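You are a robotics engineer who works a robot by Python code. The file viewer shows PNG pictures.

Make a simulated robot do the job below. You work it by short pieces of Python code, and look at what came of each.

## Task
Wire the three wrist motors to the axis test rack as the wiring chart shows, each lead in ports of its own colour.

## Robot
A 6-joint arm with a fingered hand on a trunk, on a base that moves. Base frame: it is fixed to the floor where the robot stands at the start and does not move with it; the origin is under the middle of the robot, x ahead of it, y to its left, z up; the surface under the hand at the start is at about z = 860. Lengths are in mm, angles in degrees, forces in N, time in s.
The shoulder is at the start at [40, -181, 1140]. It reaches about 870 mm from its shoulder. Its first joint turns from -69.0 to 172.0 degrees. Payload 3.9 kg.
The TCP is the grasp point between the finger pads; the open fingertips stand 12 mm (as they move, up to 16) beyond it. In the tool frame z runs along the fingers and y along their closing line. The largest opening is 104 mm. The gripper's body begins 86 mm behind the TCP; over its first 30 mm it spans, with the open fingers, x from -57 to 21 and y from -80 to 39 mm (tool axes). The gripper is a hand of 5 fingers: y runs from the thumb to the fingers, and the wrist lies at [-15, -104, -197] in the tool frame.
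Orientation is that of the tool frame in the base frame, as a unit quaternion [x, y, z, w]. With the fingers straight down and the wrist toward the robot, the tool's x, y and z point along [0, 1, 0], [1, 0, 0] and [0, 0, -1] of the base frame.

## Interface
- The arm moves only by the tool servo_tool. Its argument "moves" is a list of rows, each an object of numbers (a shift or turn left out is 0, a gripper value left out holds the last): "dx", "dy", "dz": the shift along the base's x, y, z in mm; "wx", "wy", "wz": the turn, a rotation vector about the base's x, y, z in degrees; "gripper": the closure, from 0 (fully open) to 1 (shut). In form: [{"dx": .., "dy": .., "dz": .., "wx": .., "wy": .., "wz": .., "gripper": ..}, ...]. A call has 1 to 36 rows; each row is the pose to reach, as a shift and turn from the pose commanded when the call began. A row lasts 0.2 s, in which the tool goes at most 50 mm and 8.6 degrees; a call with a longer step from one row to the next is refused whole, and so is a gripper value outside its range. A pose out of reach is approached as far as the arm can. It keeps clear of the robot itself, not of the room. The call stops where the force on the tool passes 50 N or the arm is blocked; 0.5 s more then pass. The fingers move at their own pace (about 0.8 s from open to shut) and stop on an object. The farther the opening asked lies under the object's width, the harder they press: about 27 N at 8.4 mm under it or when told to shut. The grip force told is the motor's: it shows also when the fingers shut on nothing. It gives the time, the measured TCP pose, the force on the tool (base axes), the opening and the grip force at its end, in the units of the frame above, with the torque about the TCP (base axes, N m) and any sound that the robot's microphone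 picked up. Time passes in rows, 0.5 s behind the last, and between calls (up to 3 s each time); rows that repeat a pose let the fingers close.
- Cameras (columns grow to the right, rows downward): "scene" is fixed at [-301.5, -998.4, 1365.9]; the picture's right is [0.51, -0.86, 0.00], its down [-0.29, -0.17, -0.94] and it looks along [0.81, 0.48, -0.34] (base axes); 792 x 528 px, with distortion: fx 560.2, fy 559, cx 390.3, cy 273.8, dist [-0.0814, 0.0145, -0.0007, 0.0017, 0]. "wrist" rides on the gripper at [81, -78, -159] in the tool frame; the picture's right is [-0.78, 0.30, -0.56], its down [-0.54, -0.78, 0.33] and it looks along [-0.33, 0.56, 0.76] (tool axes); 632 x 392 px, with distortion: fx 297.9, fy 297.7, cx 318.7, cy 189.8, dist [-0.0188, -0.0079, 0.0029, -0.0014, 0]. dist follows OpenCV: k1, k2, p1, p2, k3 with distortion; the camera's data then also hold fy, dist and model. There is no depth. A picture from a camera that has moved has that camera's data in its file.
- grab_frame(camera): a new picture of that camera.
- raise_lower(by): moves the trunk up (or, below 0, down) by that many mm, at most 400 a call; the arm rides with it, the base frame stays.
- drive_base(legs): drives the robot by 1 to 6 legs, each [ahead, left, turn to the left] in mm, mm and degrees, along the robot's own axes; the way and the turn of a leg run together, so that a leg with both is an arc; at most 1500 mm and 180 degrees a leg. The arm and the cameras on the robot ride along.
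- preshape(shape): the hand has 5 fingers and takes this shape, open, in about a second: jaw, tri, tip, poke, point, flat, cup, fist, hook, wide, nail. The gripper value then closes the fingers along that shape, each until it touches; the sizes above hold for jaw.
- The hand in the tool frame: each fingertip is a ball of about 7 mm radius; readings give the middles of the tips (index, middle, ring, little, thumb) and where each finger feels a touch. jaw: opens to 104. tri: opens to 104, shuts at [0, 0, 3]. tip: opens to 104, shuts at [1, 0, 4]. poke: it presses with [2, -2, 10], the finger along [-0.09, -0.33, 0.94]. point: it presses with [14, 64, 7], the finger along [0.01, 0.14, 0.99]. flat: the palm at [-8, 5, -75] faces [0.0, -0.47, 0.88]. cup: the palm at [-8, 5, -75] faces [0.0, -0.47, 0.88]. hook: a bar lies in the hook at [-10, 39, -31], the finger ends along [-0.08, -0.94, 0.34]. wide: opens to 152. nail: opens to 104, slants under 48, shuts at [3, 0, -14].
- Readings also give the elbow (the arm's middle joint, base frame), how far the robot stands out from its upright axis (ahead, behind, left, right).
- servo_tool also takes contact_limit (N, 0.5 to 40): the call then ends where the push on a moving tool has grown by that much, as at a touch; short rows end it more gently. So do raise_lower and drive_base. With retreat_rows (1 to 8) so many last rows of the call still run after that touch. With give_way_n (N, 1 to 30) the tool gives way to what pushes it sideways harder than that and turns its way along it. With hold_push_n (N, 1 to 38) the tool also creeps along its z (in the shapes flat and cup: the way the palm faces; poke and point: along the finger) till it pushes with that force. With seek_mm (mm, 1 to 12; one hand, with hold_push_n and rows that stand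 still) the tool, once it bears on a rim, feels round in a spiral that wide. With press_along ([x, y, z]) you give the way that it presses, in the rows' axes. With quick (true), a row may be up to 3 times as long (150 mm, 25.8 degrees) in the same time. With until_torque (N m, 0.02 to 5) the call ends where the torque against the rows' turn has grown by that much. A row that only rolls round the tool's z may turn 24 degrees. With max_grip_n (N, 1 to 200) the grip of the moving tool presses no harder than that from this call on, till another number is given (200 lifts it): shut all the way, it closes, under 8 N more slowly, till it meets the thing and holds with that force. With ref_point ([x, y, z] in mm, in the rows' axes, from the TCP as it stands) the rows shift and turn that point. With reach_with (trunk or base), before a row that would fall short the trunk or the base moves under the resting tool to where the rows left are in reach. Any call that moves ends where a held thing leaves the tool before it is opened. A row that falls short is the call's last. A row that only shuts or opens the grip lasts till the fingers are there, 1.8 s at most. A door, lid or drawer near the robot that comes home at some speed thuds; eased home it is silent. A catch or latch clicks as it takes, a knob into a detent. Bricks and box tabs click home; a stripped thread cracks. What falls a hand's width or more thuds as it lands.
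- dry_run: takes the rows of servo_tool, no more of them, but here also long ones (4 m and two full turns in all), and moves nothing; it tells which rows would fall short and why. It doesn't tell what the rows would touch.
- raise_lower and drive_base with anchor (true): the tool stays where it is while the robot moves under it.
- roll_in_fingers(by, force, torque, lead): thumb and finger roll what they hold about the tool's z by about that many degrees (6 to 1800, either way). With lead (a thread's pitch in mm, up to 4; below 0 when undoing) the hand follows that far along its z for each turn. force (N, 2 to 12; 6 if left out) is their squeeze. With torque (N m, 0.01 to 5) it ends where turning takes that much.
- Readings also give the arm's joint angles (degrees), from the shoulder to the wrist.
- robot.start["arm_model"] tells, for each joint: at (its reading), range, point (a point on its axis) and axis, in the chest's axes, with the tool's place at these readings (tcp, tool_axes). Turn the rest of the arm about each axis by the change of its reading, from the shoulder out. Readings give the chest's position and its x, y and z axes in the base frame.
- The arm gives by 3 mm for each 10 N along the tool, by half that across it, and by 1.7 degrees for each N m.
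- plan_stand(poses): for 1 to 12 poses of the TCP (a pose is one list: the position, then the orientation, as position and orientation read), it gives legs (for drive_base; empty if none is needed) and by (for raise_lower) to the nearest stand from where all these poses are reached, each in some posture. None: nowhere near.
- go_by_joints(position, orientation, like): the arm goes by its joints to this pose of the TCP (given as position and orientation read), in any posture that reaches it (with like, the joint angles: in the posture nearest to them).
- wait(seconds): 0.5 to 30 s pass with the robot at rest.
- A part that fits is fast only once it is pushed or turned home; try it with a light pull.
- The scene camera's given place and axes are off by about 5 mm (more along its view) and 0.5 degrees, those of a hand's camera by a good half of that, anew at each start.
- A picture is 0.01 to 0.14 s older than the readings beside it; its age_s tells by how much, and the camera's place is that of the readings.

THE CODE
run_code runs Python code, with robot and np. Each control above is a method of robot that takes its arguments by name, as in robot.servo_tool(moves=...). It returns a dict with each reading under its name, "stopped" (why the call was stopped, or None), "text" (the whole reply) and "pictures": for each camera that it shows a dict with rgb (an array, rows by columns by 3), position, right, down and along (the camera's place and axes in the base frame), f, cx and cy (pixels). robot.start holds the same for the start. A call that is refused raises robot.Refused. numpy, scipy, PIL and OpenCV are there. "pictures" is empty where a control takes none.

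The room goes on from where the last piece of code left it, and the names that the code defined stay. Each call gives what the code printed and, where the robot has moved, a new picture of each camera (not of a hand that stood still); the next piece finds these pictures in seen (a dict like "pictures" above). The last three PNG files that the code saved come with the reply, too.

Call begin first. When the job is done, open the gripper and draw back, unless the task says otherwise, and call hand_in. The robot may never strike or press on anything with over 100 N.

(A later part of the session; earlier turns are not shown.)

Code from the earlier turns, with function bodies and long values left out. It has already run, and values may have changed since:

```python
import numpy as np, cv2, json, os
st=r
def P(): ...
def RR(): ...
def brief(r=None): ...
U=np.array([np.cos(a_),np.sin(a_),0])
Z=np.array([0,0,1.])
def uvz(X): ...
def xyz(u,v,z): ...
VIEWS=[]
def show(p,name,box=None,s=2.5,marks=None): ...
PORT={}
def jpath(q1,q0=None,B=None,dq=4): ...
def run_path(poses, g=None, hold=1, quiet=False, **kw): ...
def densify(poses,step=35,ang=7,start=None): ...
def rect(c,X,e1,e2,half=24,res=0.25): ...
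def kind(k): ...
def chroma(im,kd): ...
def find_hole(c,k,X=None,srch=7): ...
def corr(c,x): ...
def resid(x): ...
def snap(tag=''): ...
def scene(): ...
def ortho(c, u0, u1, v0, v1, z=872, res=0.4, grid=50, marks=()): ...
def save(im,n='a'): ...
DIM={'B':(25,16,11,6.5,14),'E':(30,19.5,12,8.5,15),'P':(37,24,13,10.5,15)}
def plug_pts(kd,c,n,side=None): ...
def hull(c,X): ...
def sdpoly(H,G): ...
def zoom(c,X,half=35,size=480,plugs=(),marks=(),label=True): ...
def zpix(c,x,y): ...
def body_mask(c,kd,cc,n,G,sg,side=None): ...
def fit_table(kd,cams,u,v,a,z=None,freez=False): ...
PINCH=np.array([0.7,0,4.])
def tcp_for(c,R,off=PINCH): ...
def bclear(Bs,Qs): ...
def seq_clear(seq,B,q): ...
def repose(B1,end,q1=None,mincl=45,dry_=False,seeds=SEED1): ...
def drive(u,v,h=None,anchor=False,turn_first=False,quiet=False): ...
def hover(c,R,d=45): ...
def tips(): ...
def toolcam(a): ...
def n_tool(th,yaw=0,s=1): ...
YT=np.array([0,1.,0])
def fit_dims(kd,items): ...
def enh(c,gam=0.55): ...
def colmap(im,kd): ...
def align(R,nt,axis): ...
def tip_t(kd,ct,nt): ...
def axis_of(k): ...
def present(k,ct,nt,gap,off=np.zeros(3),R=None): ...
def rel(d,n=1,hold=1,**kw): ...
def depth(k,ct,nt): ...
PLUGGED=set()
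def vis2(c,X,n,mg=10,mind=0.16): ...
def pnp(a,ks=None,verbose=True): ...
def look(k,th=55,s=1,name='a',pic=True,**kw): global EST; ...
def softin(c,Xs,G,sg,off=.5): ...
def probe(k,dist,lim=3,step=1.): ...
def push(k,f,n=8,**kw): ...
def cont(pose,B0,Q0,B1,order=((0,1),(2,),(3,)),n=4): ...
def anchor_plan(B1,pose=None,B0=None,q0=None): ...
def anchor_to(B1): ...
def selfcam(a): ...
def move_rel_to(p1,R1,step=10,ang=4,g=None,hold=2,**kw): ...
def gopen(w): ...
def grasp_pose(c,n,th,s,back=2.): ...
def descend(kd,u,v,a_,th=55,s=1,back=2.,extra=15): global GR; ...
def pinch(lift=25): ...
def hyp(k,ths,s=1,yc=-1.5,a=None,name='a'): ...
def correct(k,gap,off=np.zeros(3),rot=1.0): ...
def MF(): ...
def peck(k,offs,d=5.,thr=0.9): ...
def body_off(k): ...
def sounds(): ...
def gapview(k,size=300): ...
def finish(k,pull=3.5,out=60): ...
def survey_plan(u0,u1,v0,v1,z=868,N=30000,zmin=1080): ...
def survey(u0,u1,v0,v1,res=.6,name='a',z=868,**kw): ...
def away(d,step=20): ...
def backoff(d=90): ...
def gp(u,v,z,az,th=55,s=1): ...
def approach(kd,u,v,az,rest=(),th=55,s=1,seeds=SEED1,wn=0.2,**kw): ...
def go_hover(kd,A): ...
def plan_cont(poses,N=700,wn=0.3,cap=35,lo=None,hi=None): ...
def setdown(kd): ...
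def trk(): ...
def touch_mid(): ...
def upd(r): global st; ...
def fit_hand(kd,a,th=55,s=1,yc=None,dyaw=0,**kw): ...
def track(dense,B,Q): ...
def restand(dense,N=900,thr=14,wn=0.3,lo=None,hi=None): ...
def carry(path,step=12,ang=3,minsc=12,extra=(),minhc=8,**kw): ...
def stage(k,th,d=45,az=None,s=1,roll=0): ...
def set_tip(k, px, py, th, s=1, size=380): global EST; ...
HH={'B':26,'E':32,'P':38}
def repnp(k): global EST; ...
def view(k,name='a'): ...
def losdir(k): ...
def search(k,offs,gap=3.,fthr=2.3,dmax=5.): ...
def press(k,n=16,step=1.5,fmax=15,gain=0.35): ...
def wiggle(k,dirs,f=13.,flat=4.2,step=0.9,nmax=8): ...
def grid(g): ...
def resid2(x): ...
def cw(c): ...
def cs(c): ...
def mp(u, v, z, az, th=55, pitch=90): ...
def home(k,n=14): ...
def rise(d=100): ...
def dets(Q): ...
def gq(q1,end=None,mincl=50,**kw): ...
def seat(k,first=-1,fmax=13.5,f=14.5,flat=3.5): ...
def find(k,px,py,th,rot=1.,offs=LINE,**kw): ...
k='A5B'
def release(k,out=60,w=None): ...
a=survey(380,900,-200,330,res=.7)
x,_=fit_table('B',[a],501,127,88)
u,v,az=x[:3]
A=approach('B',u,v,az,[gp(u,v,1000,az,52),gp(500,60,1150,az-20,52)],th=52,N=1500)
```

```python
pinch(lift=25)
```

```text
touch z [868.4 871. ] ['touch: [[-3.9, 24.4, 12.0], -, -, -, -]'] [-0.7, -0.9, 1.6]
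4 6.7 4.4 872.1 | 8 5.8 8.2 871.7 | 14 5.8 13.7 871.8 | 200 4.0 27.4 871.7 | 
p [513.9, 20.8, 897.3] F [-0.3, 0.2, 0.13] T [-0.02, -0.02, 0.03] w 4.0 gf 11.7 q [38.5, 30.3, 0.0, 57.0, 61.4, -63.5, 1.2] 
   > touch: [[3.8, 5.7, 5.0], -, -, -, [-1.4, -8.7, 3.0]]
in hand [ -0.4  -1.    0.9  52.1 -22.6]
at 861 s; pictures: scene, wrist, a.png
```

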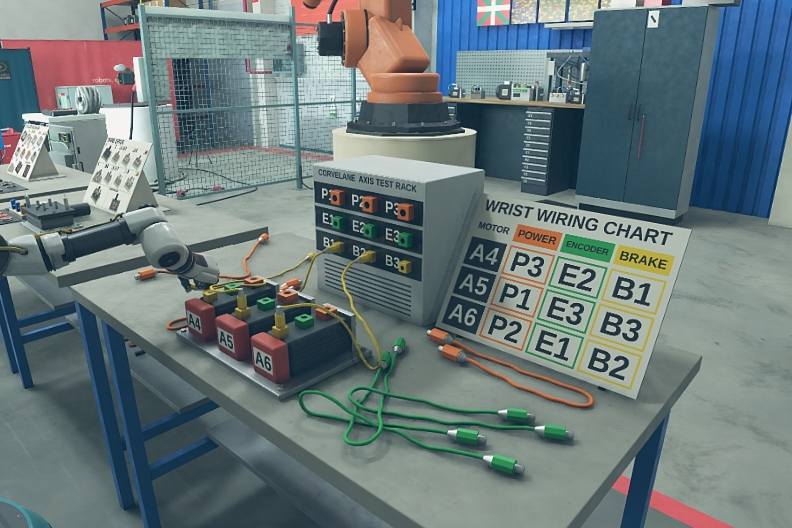

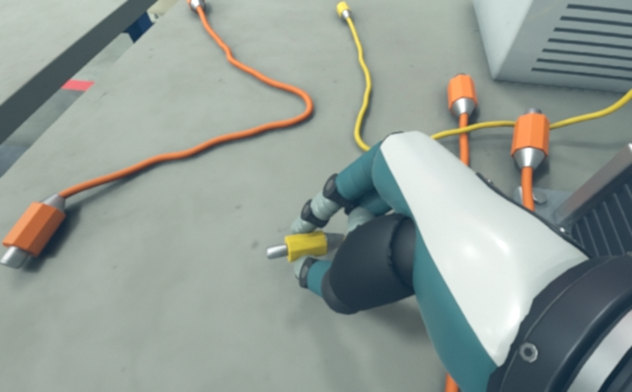

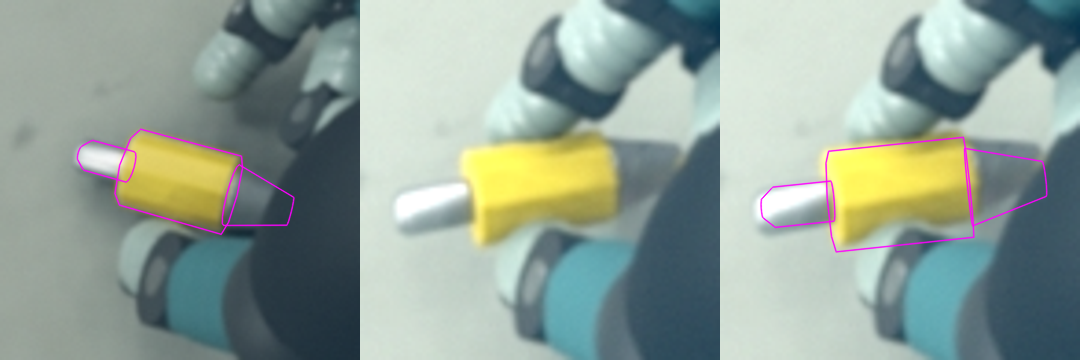

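```python
print(np.round(st['fingertips'],1))
rel(-30*Z,20,contact_limit=2.0);brief();W=16.2
upd(robot.servo_tool(moves=[{'gripper':gopen(w)} for w in(W-8,W-4,W+2,W+8,W+14,W+16,W+16)]));rel(12*Z,3,hold=2)
a=snap();c=selfcam(a);x,(cc,n)=fit_table('B',[c],500,126,95);print(x)
save(zoom(c,cc,40,400,[('B',cc,n)]))
print(np.round(st['fingertips'],1))
```

```text
[[  7.3   9.7   5. ]
 [ -7.7  -2.1 -60. ]
 [-24.4  -3.8 -66.7]
 [-36.9  -5.2 -70.5]
 [ -4.8 -13.1   2.1]]
p [513.3, 20.2, 874.7] F [0.9, -0.2, 1.6] T [0.0, 0.02, -0.02] w 3.0 gf 15.1 q [39.6, 29.3, 0.0, 51.9, 62.2, -61.5, -2.8] STOP:stopped in row 16: the force on the tool changed by as much as was asked; the commanded pose now lies on the row's line, as far along as the tool got
   > touch: [[-0.2, 8.1, 5.3], -, -, -, [-5.2, -9.3, 3.2]]
   > stopped in row 16: the force on the tool changed by as much as was asked; the commanded pose now lies on the row's line, as far along as the tool got
[499.4 122.9  85.6 869.1]
[[ -0.6  22.7   4.7]
 [ -7.9  -4.  -46.6]
 [-24.7  -7.1 -54.9]
 [-35.7  -8.  -62.3]
 [  0.2 -23.6   2.9]]
at 872 s; pictures: scene, wrist, a.png
```

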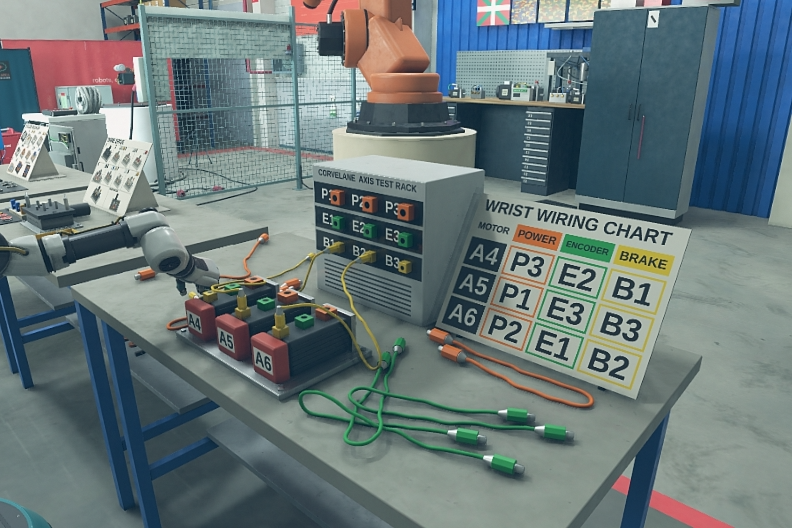

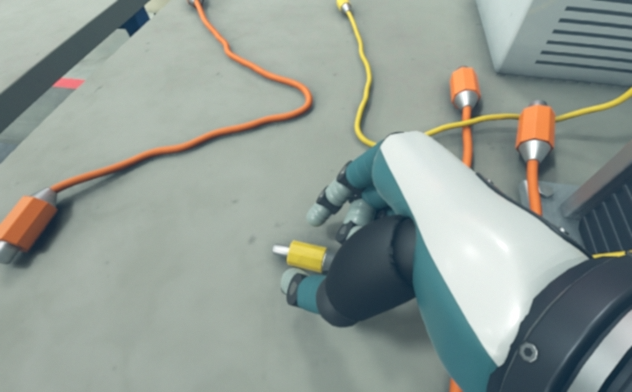

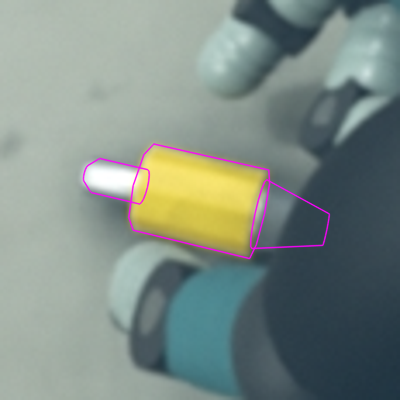

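```python
def skew():
    t=np.array(st['fingertips']);d=t[0]-t[4];return np.round(d,1),np.round((t[0]+t[4])/2,1)
def pinch(lift=25,levels=((4,3),(8,2),(14,2),(200,2)),push=3.5):
    kd,th,s=GR['kd'],GR['th'],GR['s'];p,R=grasp_pose(GR['c'],GR['n'],th,s,GR['back']);p[2]=P()[2]
    move_rel_to(p,R,step=3,ang=2,hold=1)
    rel(-18*Z,18,contact_limit=2.5);print('touch z',uvz(tips()[[0,4]])[:,2],[l for l in st['text'].split('\n') if l.startswith('touch')],st['force'])
    assert tips()[[0,4],2].min()<873.5
    kw=dict(hold_push_n=push,press_along=[0,0,-1])
    if kd=='P' or not push: rel((3 if kd=='P' else 1.5)*Z,1);kw={}
    else: upd(robot.servo_tool(moves=[{}]*3,**kw))
    for f,m in levels:
        upd(robot.servo_tool(moves=[{'gripper':1}]*m,max_grip_n=f,**kw));print(f,st['grip_width'],st['grasp_force'],round(P()[2],1),*skew())
    rel(lift*Z,5,hold=2);print(*skew());brief()
    a=snap();x,(ct,nt),c=fit_hand(kd,a,th,s);print('in hand',x)
    e=enh(c,.8);save(np.hstack(GR['tiles'][1:]+[zoom(e,PINCH,HH[kd]+6,360),zoom(e,PINCH,HH[kd]+6,360,[(kd,ct,nt,YT)])]));GR['x']=x;GR['img']=a
GR.update(c=cc,n=n,back=3,tiles=[0,zoom(c,cc,40,360,[('B',cc,n)])])
pinch(levels=((4,3),(8,2),(12,2)))
```

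```text
touch z [868.2 871.2] ['touch: [[-5.1, 24.3, 10.8], -, -, -, -]'] [-0.8, -0.8, 2.3]
4 6.6 4.3 872.8 [ 1.6 26.8  0.5] [ 0.3 -0.2  4. ]
8 7.3 7.9 872.7 [ 1.2 25.4  1.3] [0.5 0.5 3.6]
12 7.3 11.7 872.8 [ 0.1 25.5  1. ] [-0.   0.6  3.5]
[ 1.1 25.9  2.1] [0.4 0.4 3.8]
p [512.3, 18.0, 895.7] F [-0.08, -0.08, 0.12] T [0.03, -0.02, -0.02] w 7.1 gf 5.5 q [41.2, 30.5, 0.0, 52.4, 63.2, -65.1, -3.4] 
   > touch: [[1.7, 8.7, 4.8], -, -, -, [0.1, -7.4, 3.7]]
in hand [-0.7 -0.1  0.9 52.1  5. ]
at 883 s; pictures: scene, wrist, a.png
```

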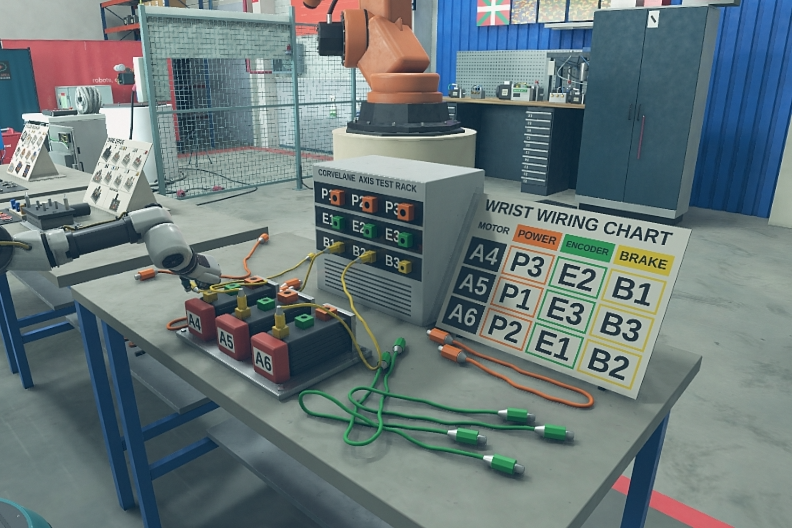

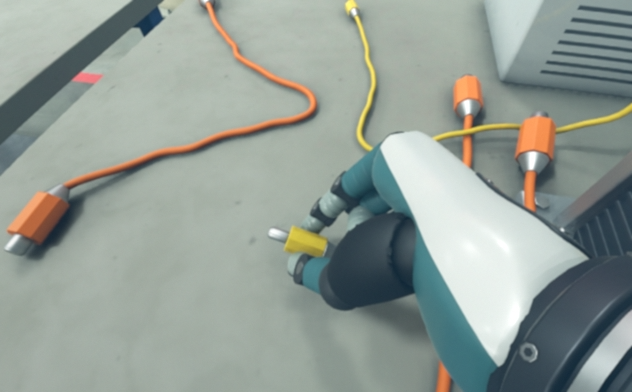

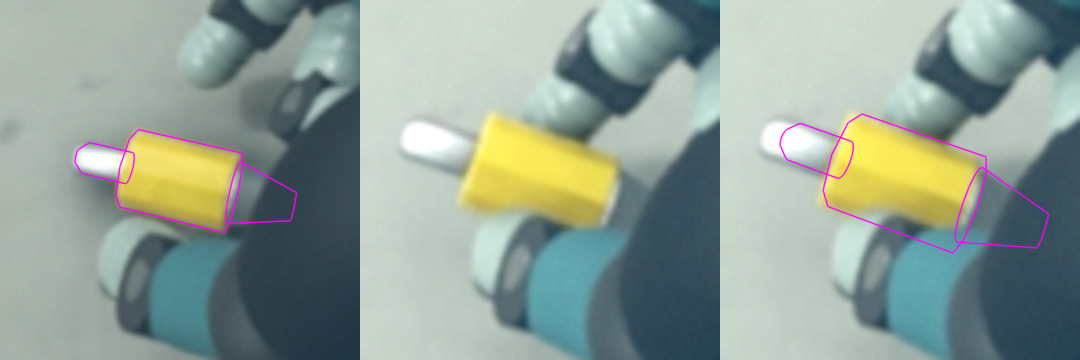

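```python
for f in (16,20,24,200):
    upd(robot.servo_tool(moves=[{'gripper':1}]*2,max_grip_n=f));print(f,st['grip_width'],st['grasp_force'],*skew())
    if abs(skew()[0][0])>6:break
a=snap();x,(ct,nt),c=fit_hand('B',a,60,1);print(x)
e=enh(c,.8);save(np.hstack([zoom(e,PINCH,32,360),zoom(e,PINCH,32,360,[('B',ct,nt,YT)])]))
```

```text
16 6.2 7.0 [ 0.1 25.1  1.2] [-0.   0.5  3.9]
20 7.0 8.6 [ 0.1 25.1  1.2] [-0.   0.5  3.9]
24 6.2 10.9 [ 0.1 25.1  1.2] [-0.   0.5  3.9]
200 7.0 11.8 [ 4.3 24.   1.8] [ 0.2 -0.1  3.7]
[ 0.  -0.1  0.9 60.  -1.8]
at 885 s; pictures: scene, wrist, a.png
```

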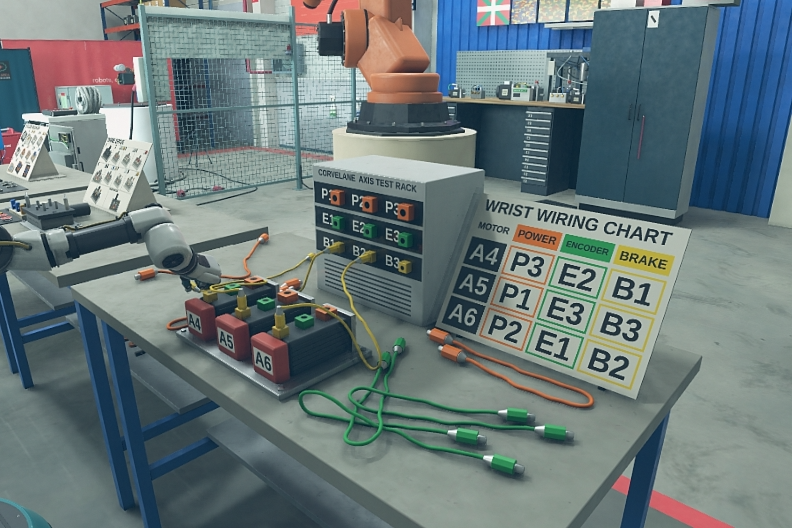

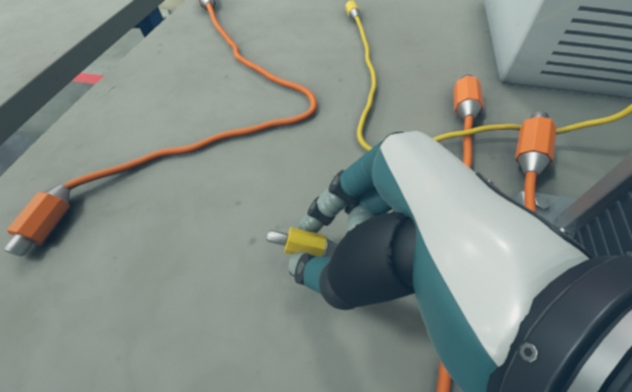

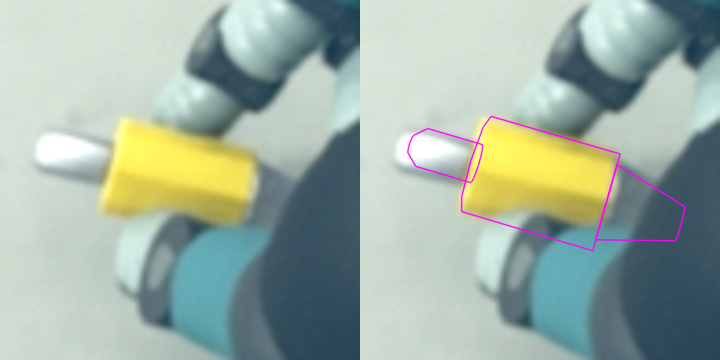

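```python
upd(robot.servo_tool(moves=[{'gripper':1}]*2,max_grip_n=24))
k='B3'
ok=carry([gp(500,115,980,84,52),gp(515,50,1120,65,52),gp(540,-40,1230,40,52)],extra=[gp(570,-160,1340,10,52)],minsc=12);print(ok,MF(),*skew())
s=scene();save(show(s,None,(150,100,450,400),3) if False else zoom(enh(s,.8),xyz(520,-130,1080),230,800))
```

```text
restand [-122.   403.7    6.5  193.5] covers 5 / 5 score 32.0
anchor score 34.2 1 ((3,), (2,), (0, 1)) [ 45.7  42.5   0.   83.7  30.  -80.8  61.8]
base [-118.3  404.6    6.8  192.1] drift [ 1.  -0.3  0.7] q [45.1, 43.1, 0.0, 86.1, 30.2, -82.2, 62.7] w 7.0
True [-0.1  0.4  0. ] [ 2.9 23.6  1.2] [-0.6  0.2  3.2]
at 900 s; pictures: scene, wrist, a.png
```

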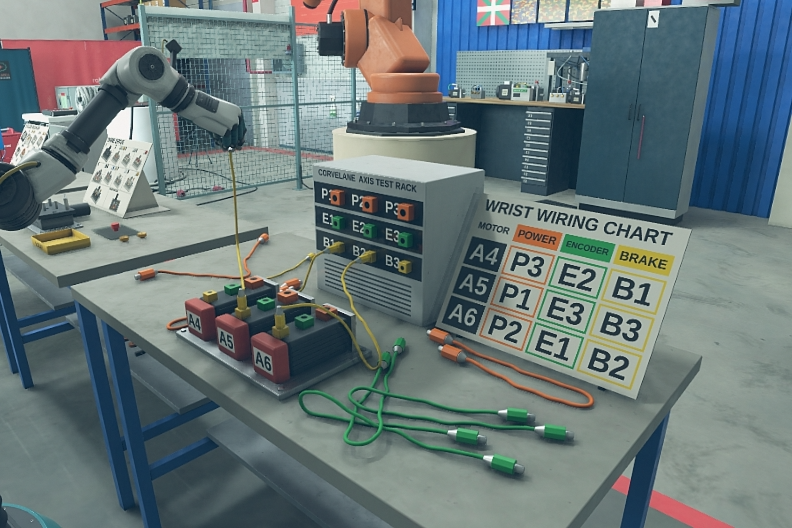

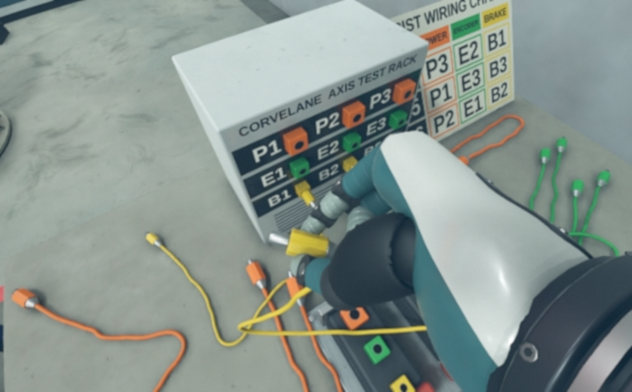

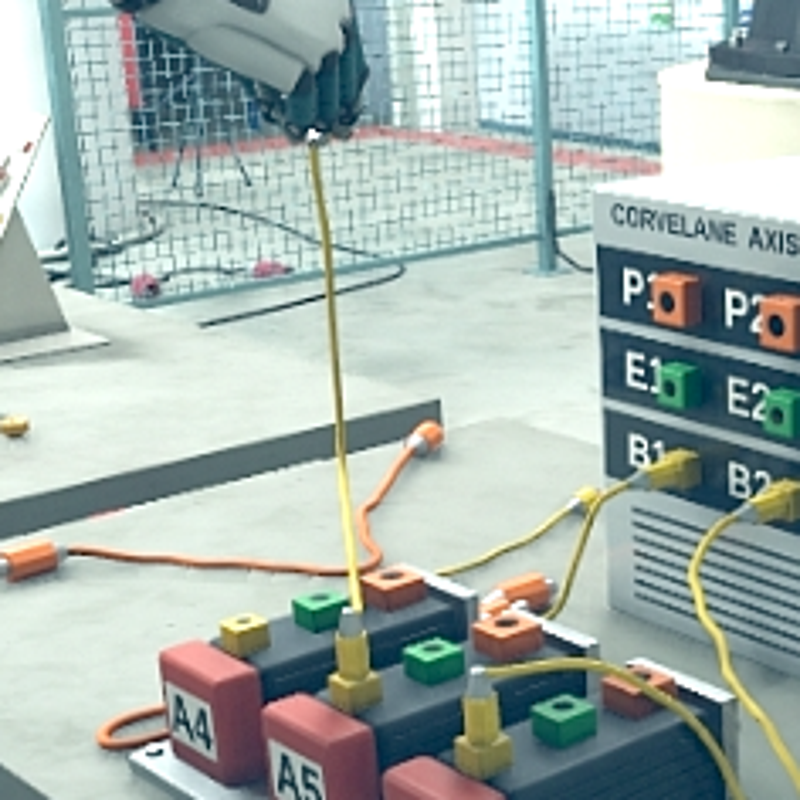

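```python
ok=carry([gp(570,-150,1340,10,52),gp(600,-290,1380,0,54),gp(600,-310,1200,0,54)],extra=[gp(640,-330,1060,0,54),stage(k,54,22),stage(k,66,-25)],minsc=14,thr=22);print(ok,MF(),*skew())
s=scene();save(zoom(enh(s,.8),xyz(560,-250,1050),230,800))
```

```text
restand [-106.7  217.    -3.2  195. ] covers 4 / 18 score 23.2
anchor score 22.1 1 ((3,), (2,), (0, 1)) [ 66.2   2.3   0.   74.  -20.2 -92.9  70.7]
base [-107.1  214.6   -3.   191. ] drift [-2.5 -2.9  2.2] q [66.8, 1.3, 0.0, 74.5, -21.8, -94.0, 70.4] w 7.0
restand [-118.8  159.1   15.4  110.1] covers 11 / 14 score 22.4
anchor score 19.4 1 ((2,), (3,), (0, 1)) [ 93.1  25.5   0.   47.9 -29.2 -95.6  75. ]
base [-116.7  161.1   15.3  111.5] drift [ 1.3 -0.6 -1.1] q [92.8, 24.3, 0.0, 48.9, -30.0, -96.2, 75.0] w 6.9
p [525.4, -418.9, 1203.4] F [0.21, 0.12, -0.34] T [0.02, 0.01, -0.02] w 6.9 gf 11.0 q [64.9, 34.2, 0.0, 63.8, -15.5, -91.2, 85.4] 
   > touch: [[0.0, 8.4, 4.1], -, -, -, [-1.7, -6.3, 3.1]]
restand [ 13.6 262.5   9.7 185.7] covers 6 / 8 score 29.9
anchor score 25.2 1 ((2,), (3,), (0, 1)) [ 26.7  59.9   0.   90.   18.1 -88.1 102.6]
base [ 17.8 258.5   9.2 184.6] drift [ 1.2 -0.9  0.7] q [26.4, 60.2, 0.0, 92.0, 17.7, -89.3, 103.1] w 6.9
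True [0.4 0.3 0.9] [ 2.9 23.6  1.2] [-0.6  0.2  3.2]
at 937 s; pictures: scene, wrist, a.png
```

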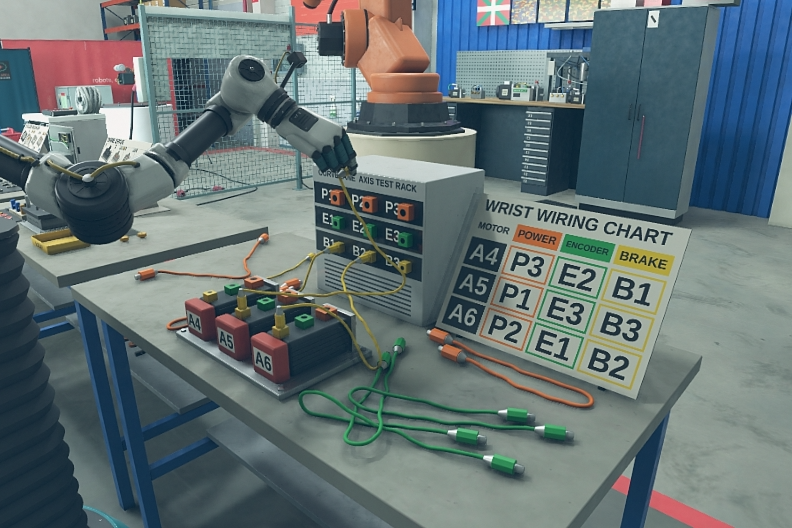

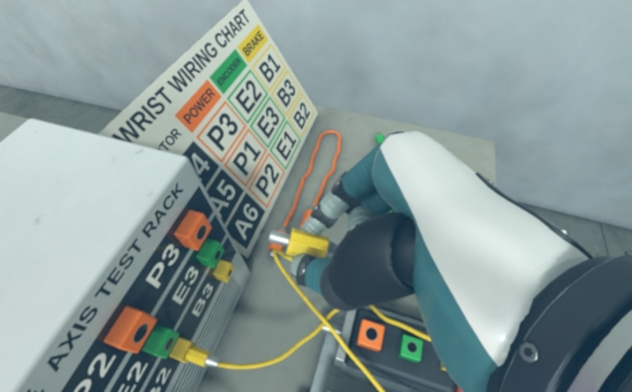

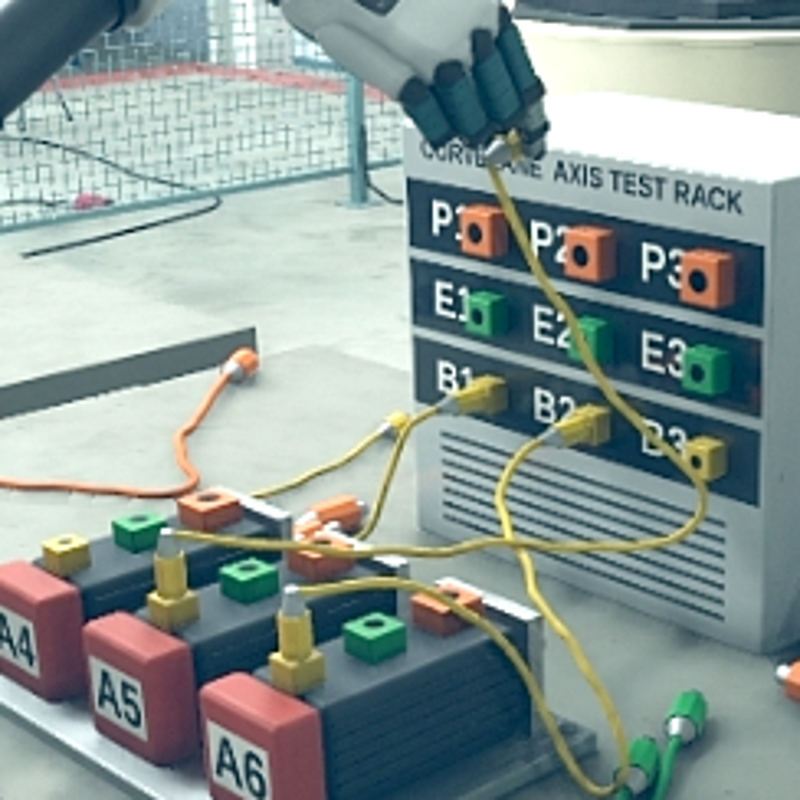

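```python
def hyp(k,ths,s=1,yc=-1.5,a=None,name='a'):
    a=a or VIEWS[-1];p,R=EST[:2];kd=kind(k);se=enh(scene(),.6);tl=[];h=HH[kd]
    c=enh(toolcam(a),.8);ctr=PINCH+n_tool(55,0,s)*5
    tl.append(np.vstack([zoom(c,ctr,h,380),zoom(se,p+R@PINCH,h+16,380)]))
    for th in ths:
        x,(ct,nt),_=fit_hand(kd,a,th,s,yc=yc);print(th,x)
        tl.append(np.vstack([zoom(c,ctr,h,380,[(kd,ct,nt,YT)]),zoom(se,p+R@PINCH,h+16,380,[(kd,p+R@ct,R@nt,R[:,1])])]))
    save(np.hstack(tl),name)
ok=carry([gp(630,-330,1080,0,58),stage(k,66,25)],extra=[stage(k,70,-25)],minsc=18,thr=22);print(ok,MF(),*skew())
look(k,th=70,pic=False);hyp(k,(65,75,85),yc=None)
```

```text
restand [ 12.  -25.8   7.5 187.8] covers 4 / 4 score 27.2
anchor score 24.5 1 ((2,), (3,), (0, 1)) [ 34.6   5.5   0.   81.2 -34.9 -90.5  97.3]
base [ 13.4 -22.3   7.9 183.8] drift [1.3 3.6 1. ] q [34.3, 5.4, 0.0, 83.0, -35.3, -92.0, 96.2] w 6.9
p [591.4, -457.4, 991.7] F [0.22, -0.12, -0.16] T [0.04, 0.01, -0.06] w 6.9 gf 10.6 q [38.1, 5.6, 0.0, 65.9, -34.9, -85.3, 100.8] 
   > touch: [[-0.2, 8.0, 3.8], -, -, -, [-1.7, -6.9, 2.7]]
True [ 0.2 -0.1 -0.2] [ 2.9 23.6  1.2] [-0.6  0.2  3.2]
pnp ['B3', 'E3', 'P3'] shift uvz [-1.3 -0.2 -0.5] [-0.09, 0.17, -0.01] res 0.2
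fit [-0.5 -1.7  1.  69.7 -1.1] tip-port uvz [-31.4   0.3  -1.8] axis err [ 0.   3.8 -1.2]
65 [-0.9 -1.7  1.  65.  -1.4]
75 [-0.5 -1.7  1.  74.7 -2. ]
85 [-0.9 -1.6  1.  84.9 -5.5]
at 950 s; pictures: scene, wrist, a.png
```

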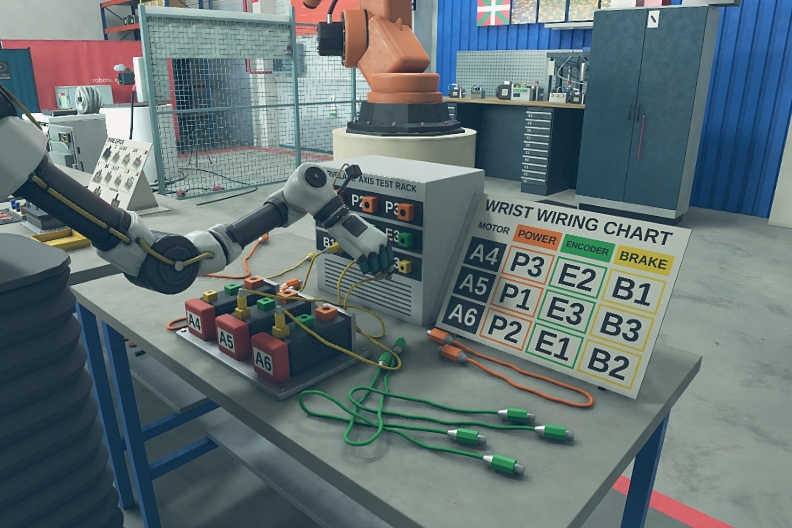

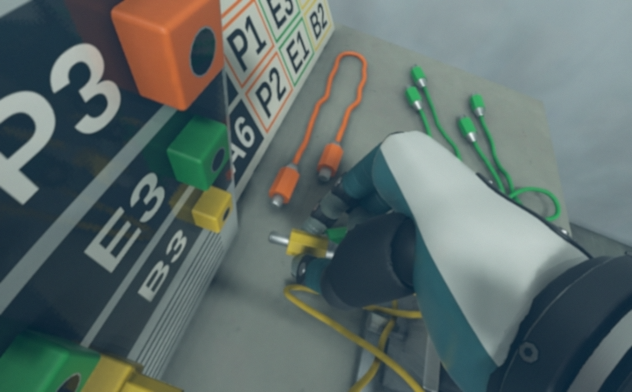

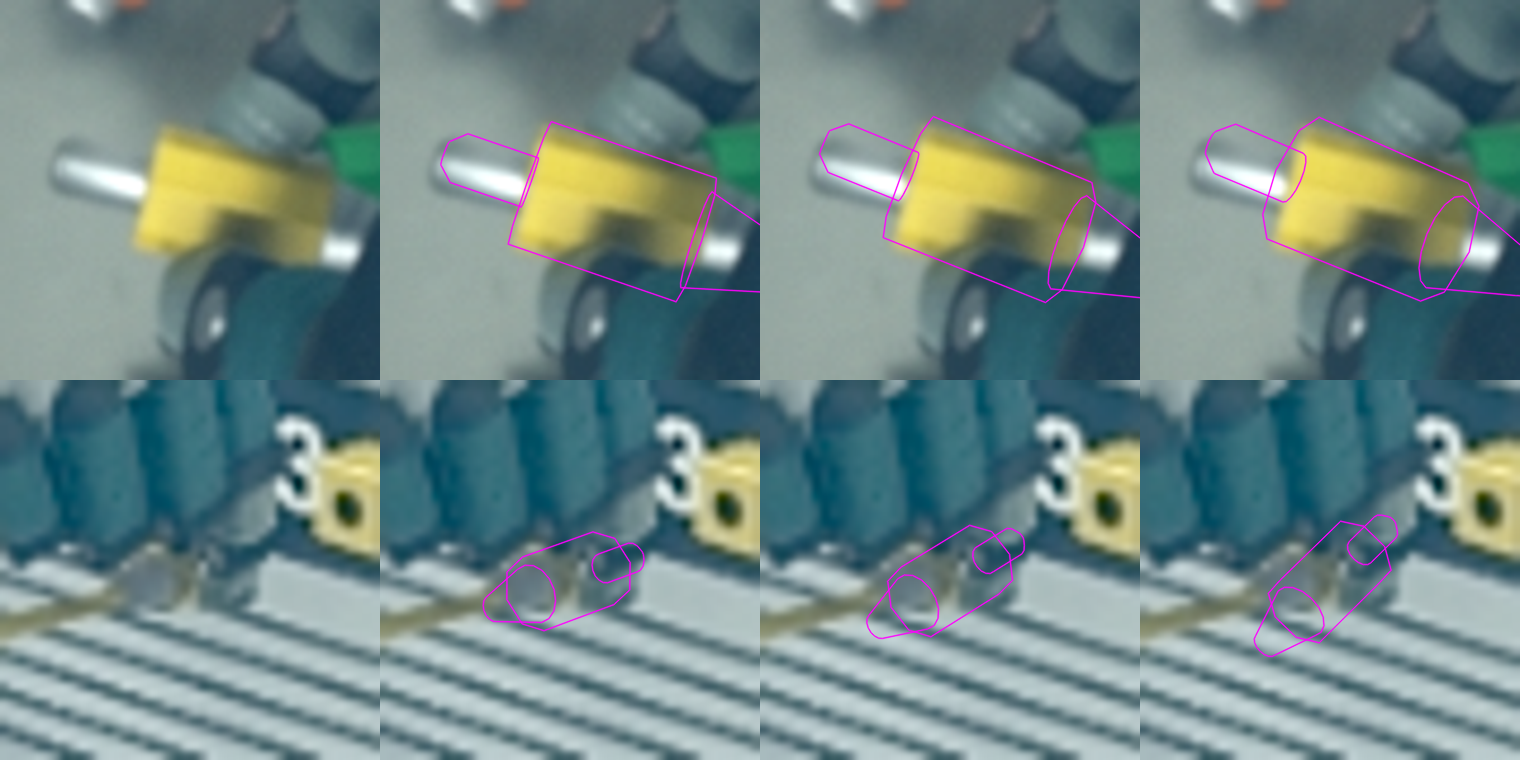

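```python
ok=find(k,54,163,65);print(ok,*skew())
if ok: view(k,'b')
```

```text
axial 0.0 (fit -1.7 ) yaw -6.1 y -0.7
pnp ['B3', 'E3', 'P3'] shift uvz [-1.3 -0.2 -0.5] [-0.09, 0.17, -0.01] res 0.2
tip-port [-31.    2.4  -3.6]
corr [21.8  0.5  3.2]
pnp ['P3'] shift uvz [-1.8 -0.  -0.6] [-0.04, -0.11, 0.0] res 0.1
tip-port [-8.4  1.4  1.5]
corr [ 5.4 -1.4 -1.5]
tip-port [-1.8 -1.3  0.1]
off (0, 0) [0.9, 1.9, 3.9] lat [-0.  -0.9 -0. ]
off (-1.8, 0) [1.1, 0.4, 0.4, 2.0] lat [-0.  -0.4 -0.4]
tip-port [ 6.3 -0.8 -2.4]
True [ 4.  23.3  1. ] [-0.9  0.5  3.3]
at 962 s; pictures: scene, wrist, c.png, b.png
```

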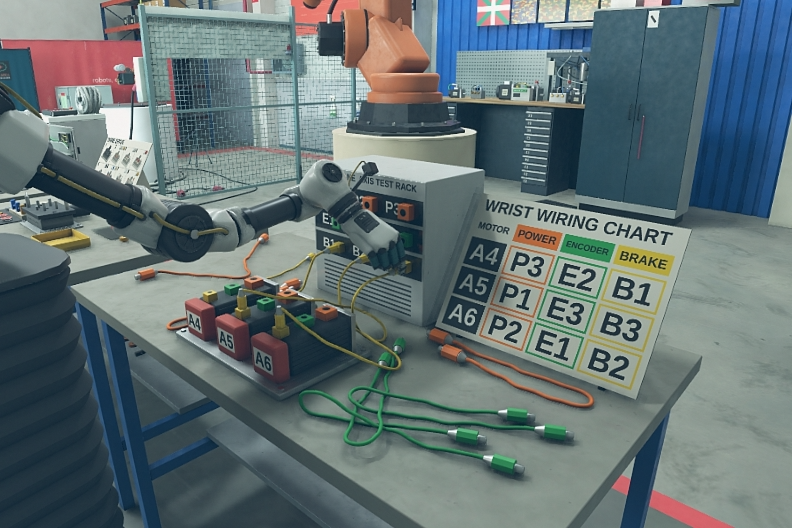

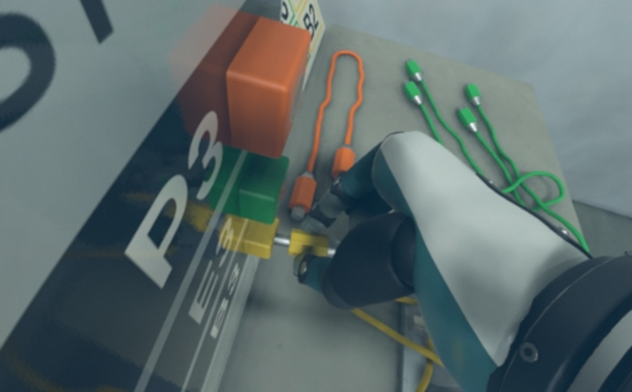

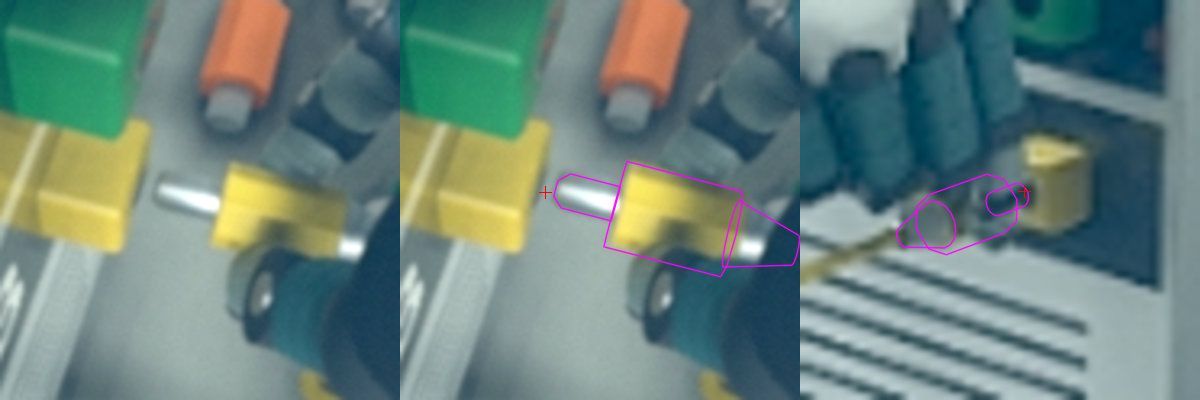

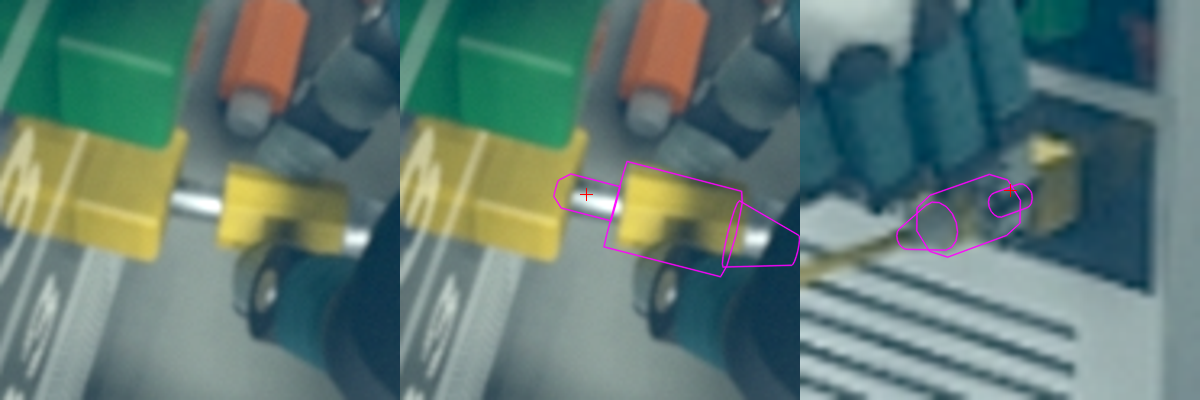

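```python
upd(robot.servo_tool(moves=[{'gripper':1}],max_grip_n=200))
ok=press(k,5,fmax=7);print(*skew())
e1,e2=losdir(k)
if not ok: ok=wiggle(k,[e1],f=7,flat=2.0,nmax=4)
if not ok: ok=press(k,10,fmax=13)
print(ok,*skew());repnp(k);view(k,'b')
```

```text
1.8:3.6(-0.2,-0.2) 2.8:3.7(0.4,-0.1) 2.8:4.6(0.6,0.2) 3.1:6.2(1.7,0.0) 4.2:8.9(1.4,0.3)
[ 3.4 22.2  1.4] [-1.2 -0.1  3.5]
[0.  0.4 0.9] 0.0:7.4(-0.1,-0.6) 0.0:7.7(-1.5,0.0) -0.3:5.0(-2.1,-0.1)
0.4:8.1(-0.2,-1.6) 2.2:10.1(0.1,-1.4) 1.7:12.5(-0.1,-1.6) 2.7:13.5(0.4,-1.0)
False [ 4.1 21.1  1. ] [-1.2  1.   2.9]
tip-port [12.7 -0.5 -2.2]
at 974 s; pictures: scene, wrist, b.png
```

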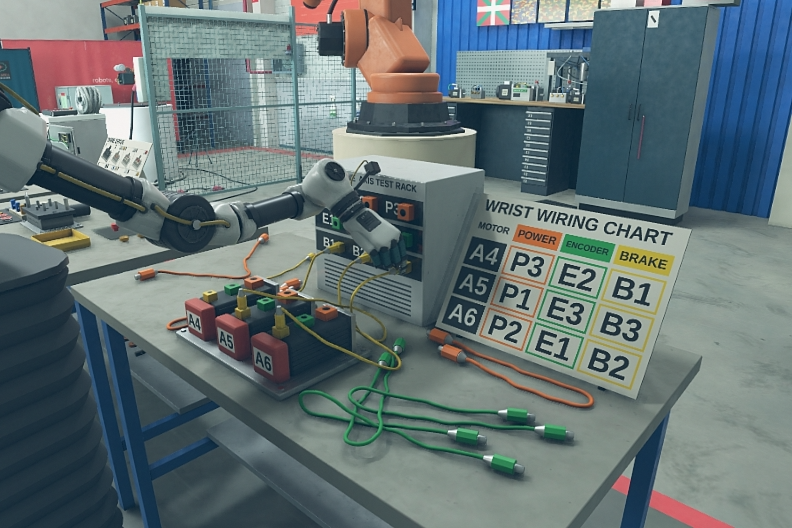

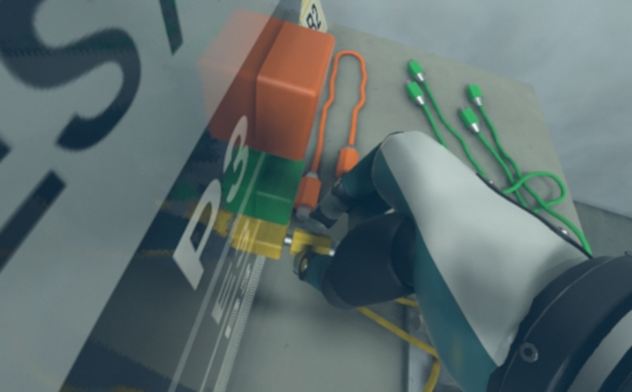

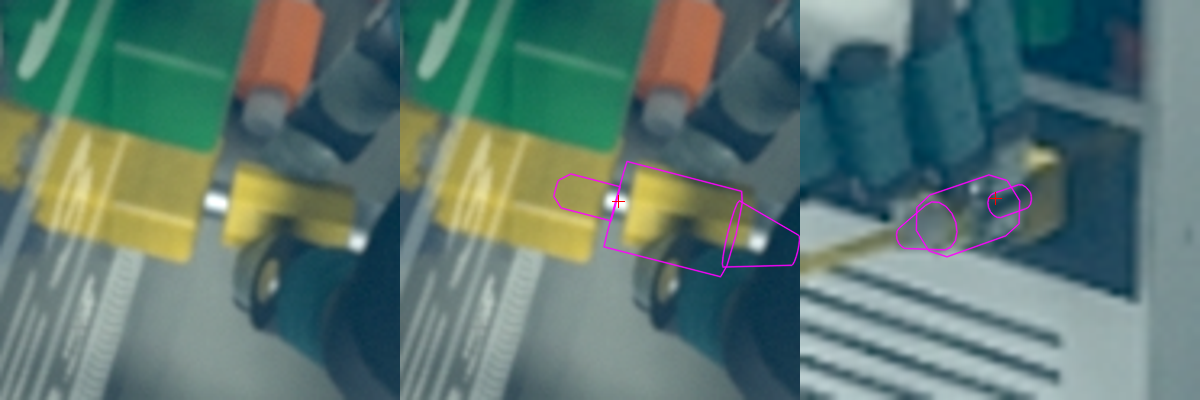

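```python
ok=wiggle(k,[e1,e2,-e2],f=14,flat=3.5,nmax=5);print(ok,*skew())
if ok: rel(axis_of(k)*1.0,1,hold=1);finish(k)
else: repnp(k);view(k,'b')
```

```text
[0.  0.4 0.9] 0.3:14.1(-1.9,-0.6) 0.3:14.5(-1.6,-0.7) 0.3:14.1(-2.4,-1.0) -0.4:12.8(-4.1,-1.4)
[-0.  -0.9  0.4] -0.5:13.5(-1.1,3.9) -0.2:14.4(-2.7,3.0) 0.3:14.9(-3.9,0.6)
[ 0.   0.9 -0.4] 0.3:14.3(4.0,-0.7) 0.2:13.3(3.0,-0.6) 0.6:12.4(1.6,-1.7) 2.6:10.1(0.8,-0.9) ['heard: snap']
True [ 2.  23.   1.3] [0.2 0.  3.4]
pull [ 3.2 -0.9 -2.1] []
[ 0.2 -0.   0. ] []
p [605.5, -455.9, 1046.4] F [-0.13, -0.2, 0.28] T [-0.05, 0.01, 0.0] w 30.1 gf 0.1 q [46.1, 4.4, 0.0, 61.5, -38.2, -91.6, 103.5]
at 995 s; pictures: scene, wrist, a.png
```

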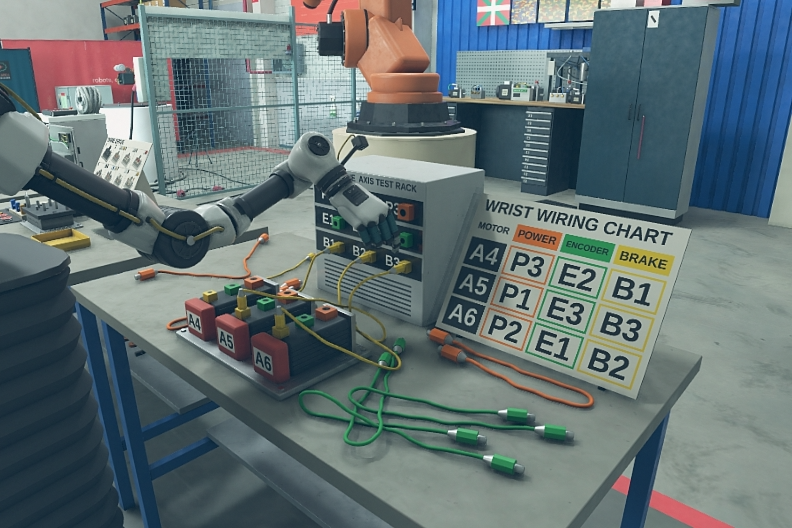

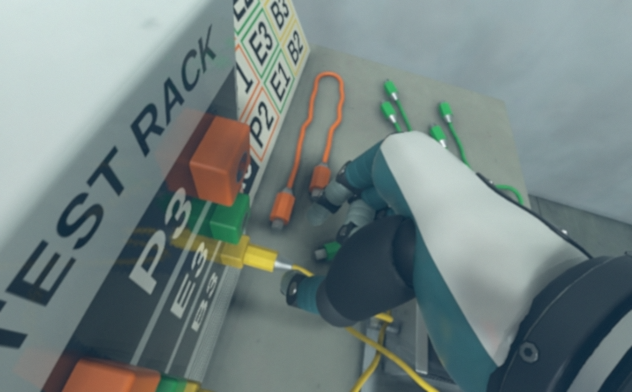

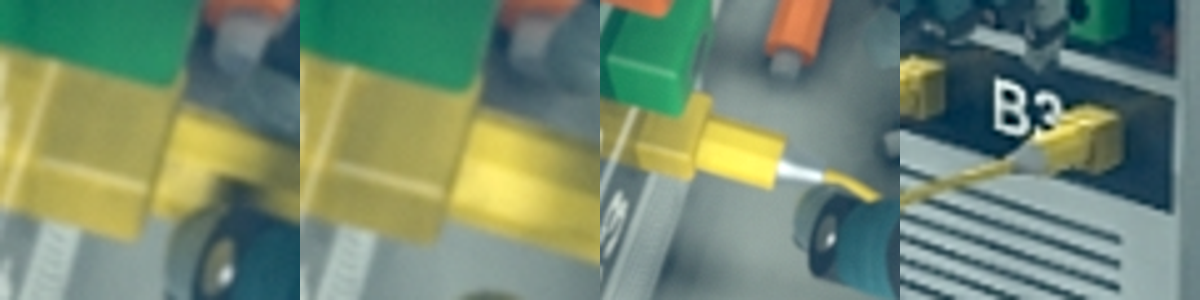

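```python
rel(-U*50+Z*70,4,hold=1);brief()
a0=[w for w in VIEWS if w['tag']=='sv'][-1]
x,_=fit_table('B',[a0],890,152,18);print(x)
u,v,az=x[:3]
A=approach('B',u,v,az,[gp(u-60,v,1000,az,52)],th=52,N=2000);print(A[0],A[2])
```

```text
p [556.7, -446.3, 1115.9] F [0.4, 0.3, 0.1] T [-0.01, -0.01, 0.01] w 30.1 gf 0.1 q [43.9, 4.7, 0.0, 80.4, -39.3, -104.7, 93.0] 
[884.3 149.5  15.4 869.1]
hand clear [ 9. 12.]
stand [ 20.  488.   31.3  19.9] score 34.0 q0 [ 60.2  44.3   0.   51.3  -4.7 -71.1  90.1] q1 [ 35.2  55.3   0.   78.3  10.  -81.  103.6]
[ 20.  488.   31.3  19.9] 33.984630794197244
at 997 s; pictures: scene, wrist
```

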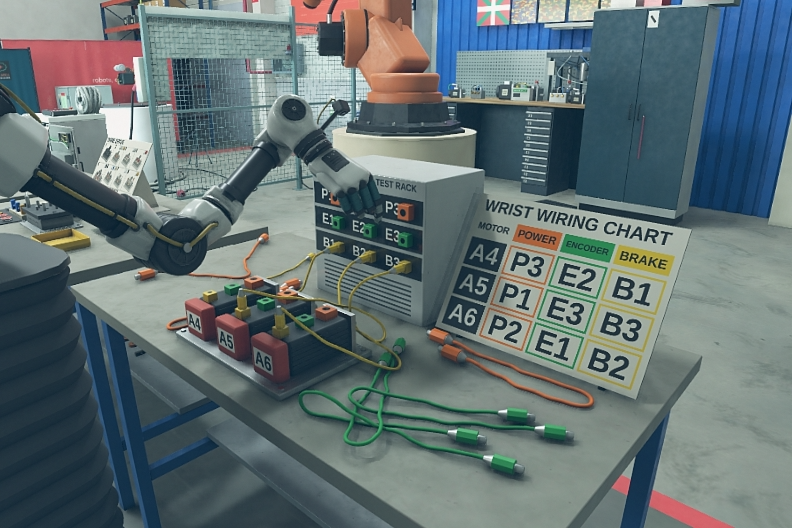

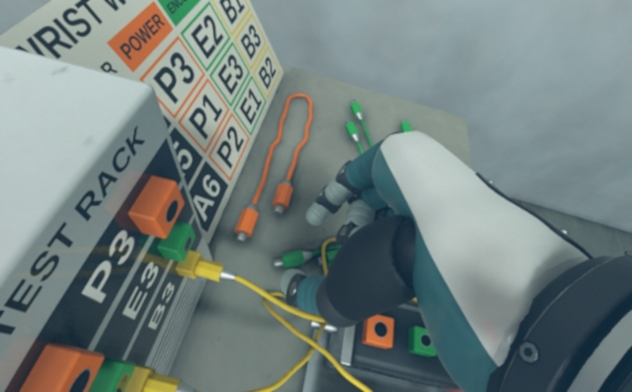

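```python
rise(110)
go_hover('B',A);descend('B',u,v,az,th=52,back=3)
```

```text
path score 2.7 endq [  57.     5.8    0.    78.4  -40.8 -112.3   84.7] hand clear [87.  0.]
backoff clear 71 71
repose clear 74 ['J', 'T', 'D', 'H', 'J']
  q err 0.9
  q err 1.0
p [892.5, -23.3, 1020.2] F [0.12, 0.23, 0.11] T [0.0, -0.04, -0.02] w 30.1 gf 0.2 q [58.7, 44.1, 0.0, 54.6, -4.7, -72.9, 90.5] 
base [ 17.2 487.1  31.   20.2]
path score 39.2 endq [ 46.   41.7   0.   53.3  -4.9 -63.3 100.6] hand clear [49. 12.]
plug [885.2 148.7  21.2 869.1]
plug [885.2 148.8  21.  869.1]
at 1018 s; pictures: scene, wrist, a.png
```

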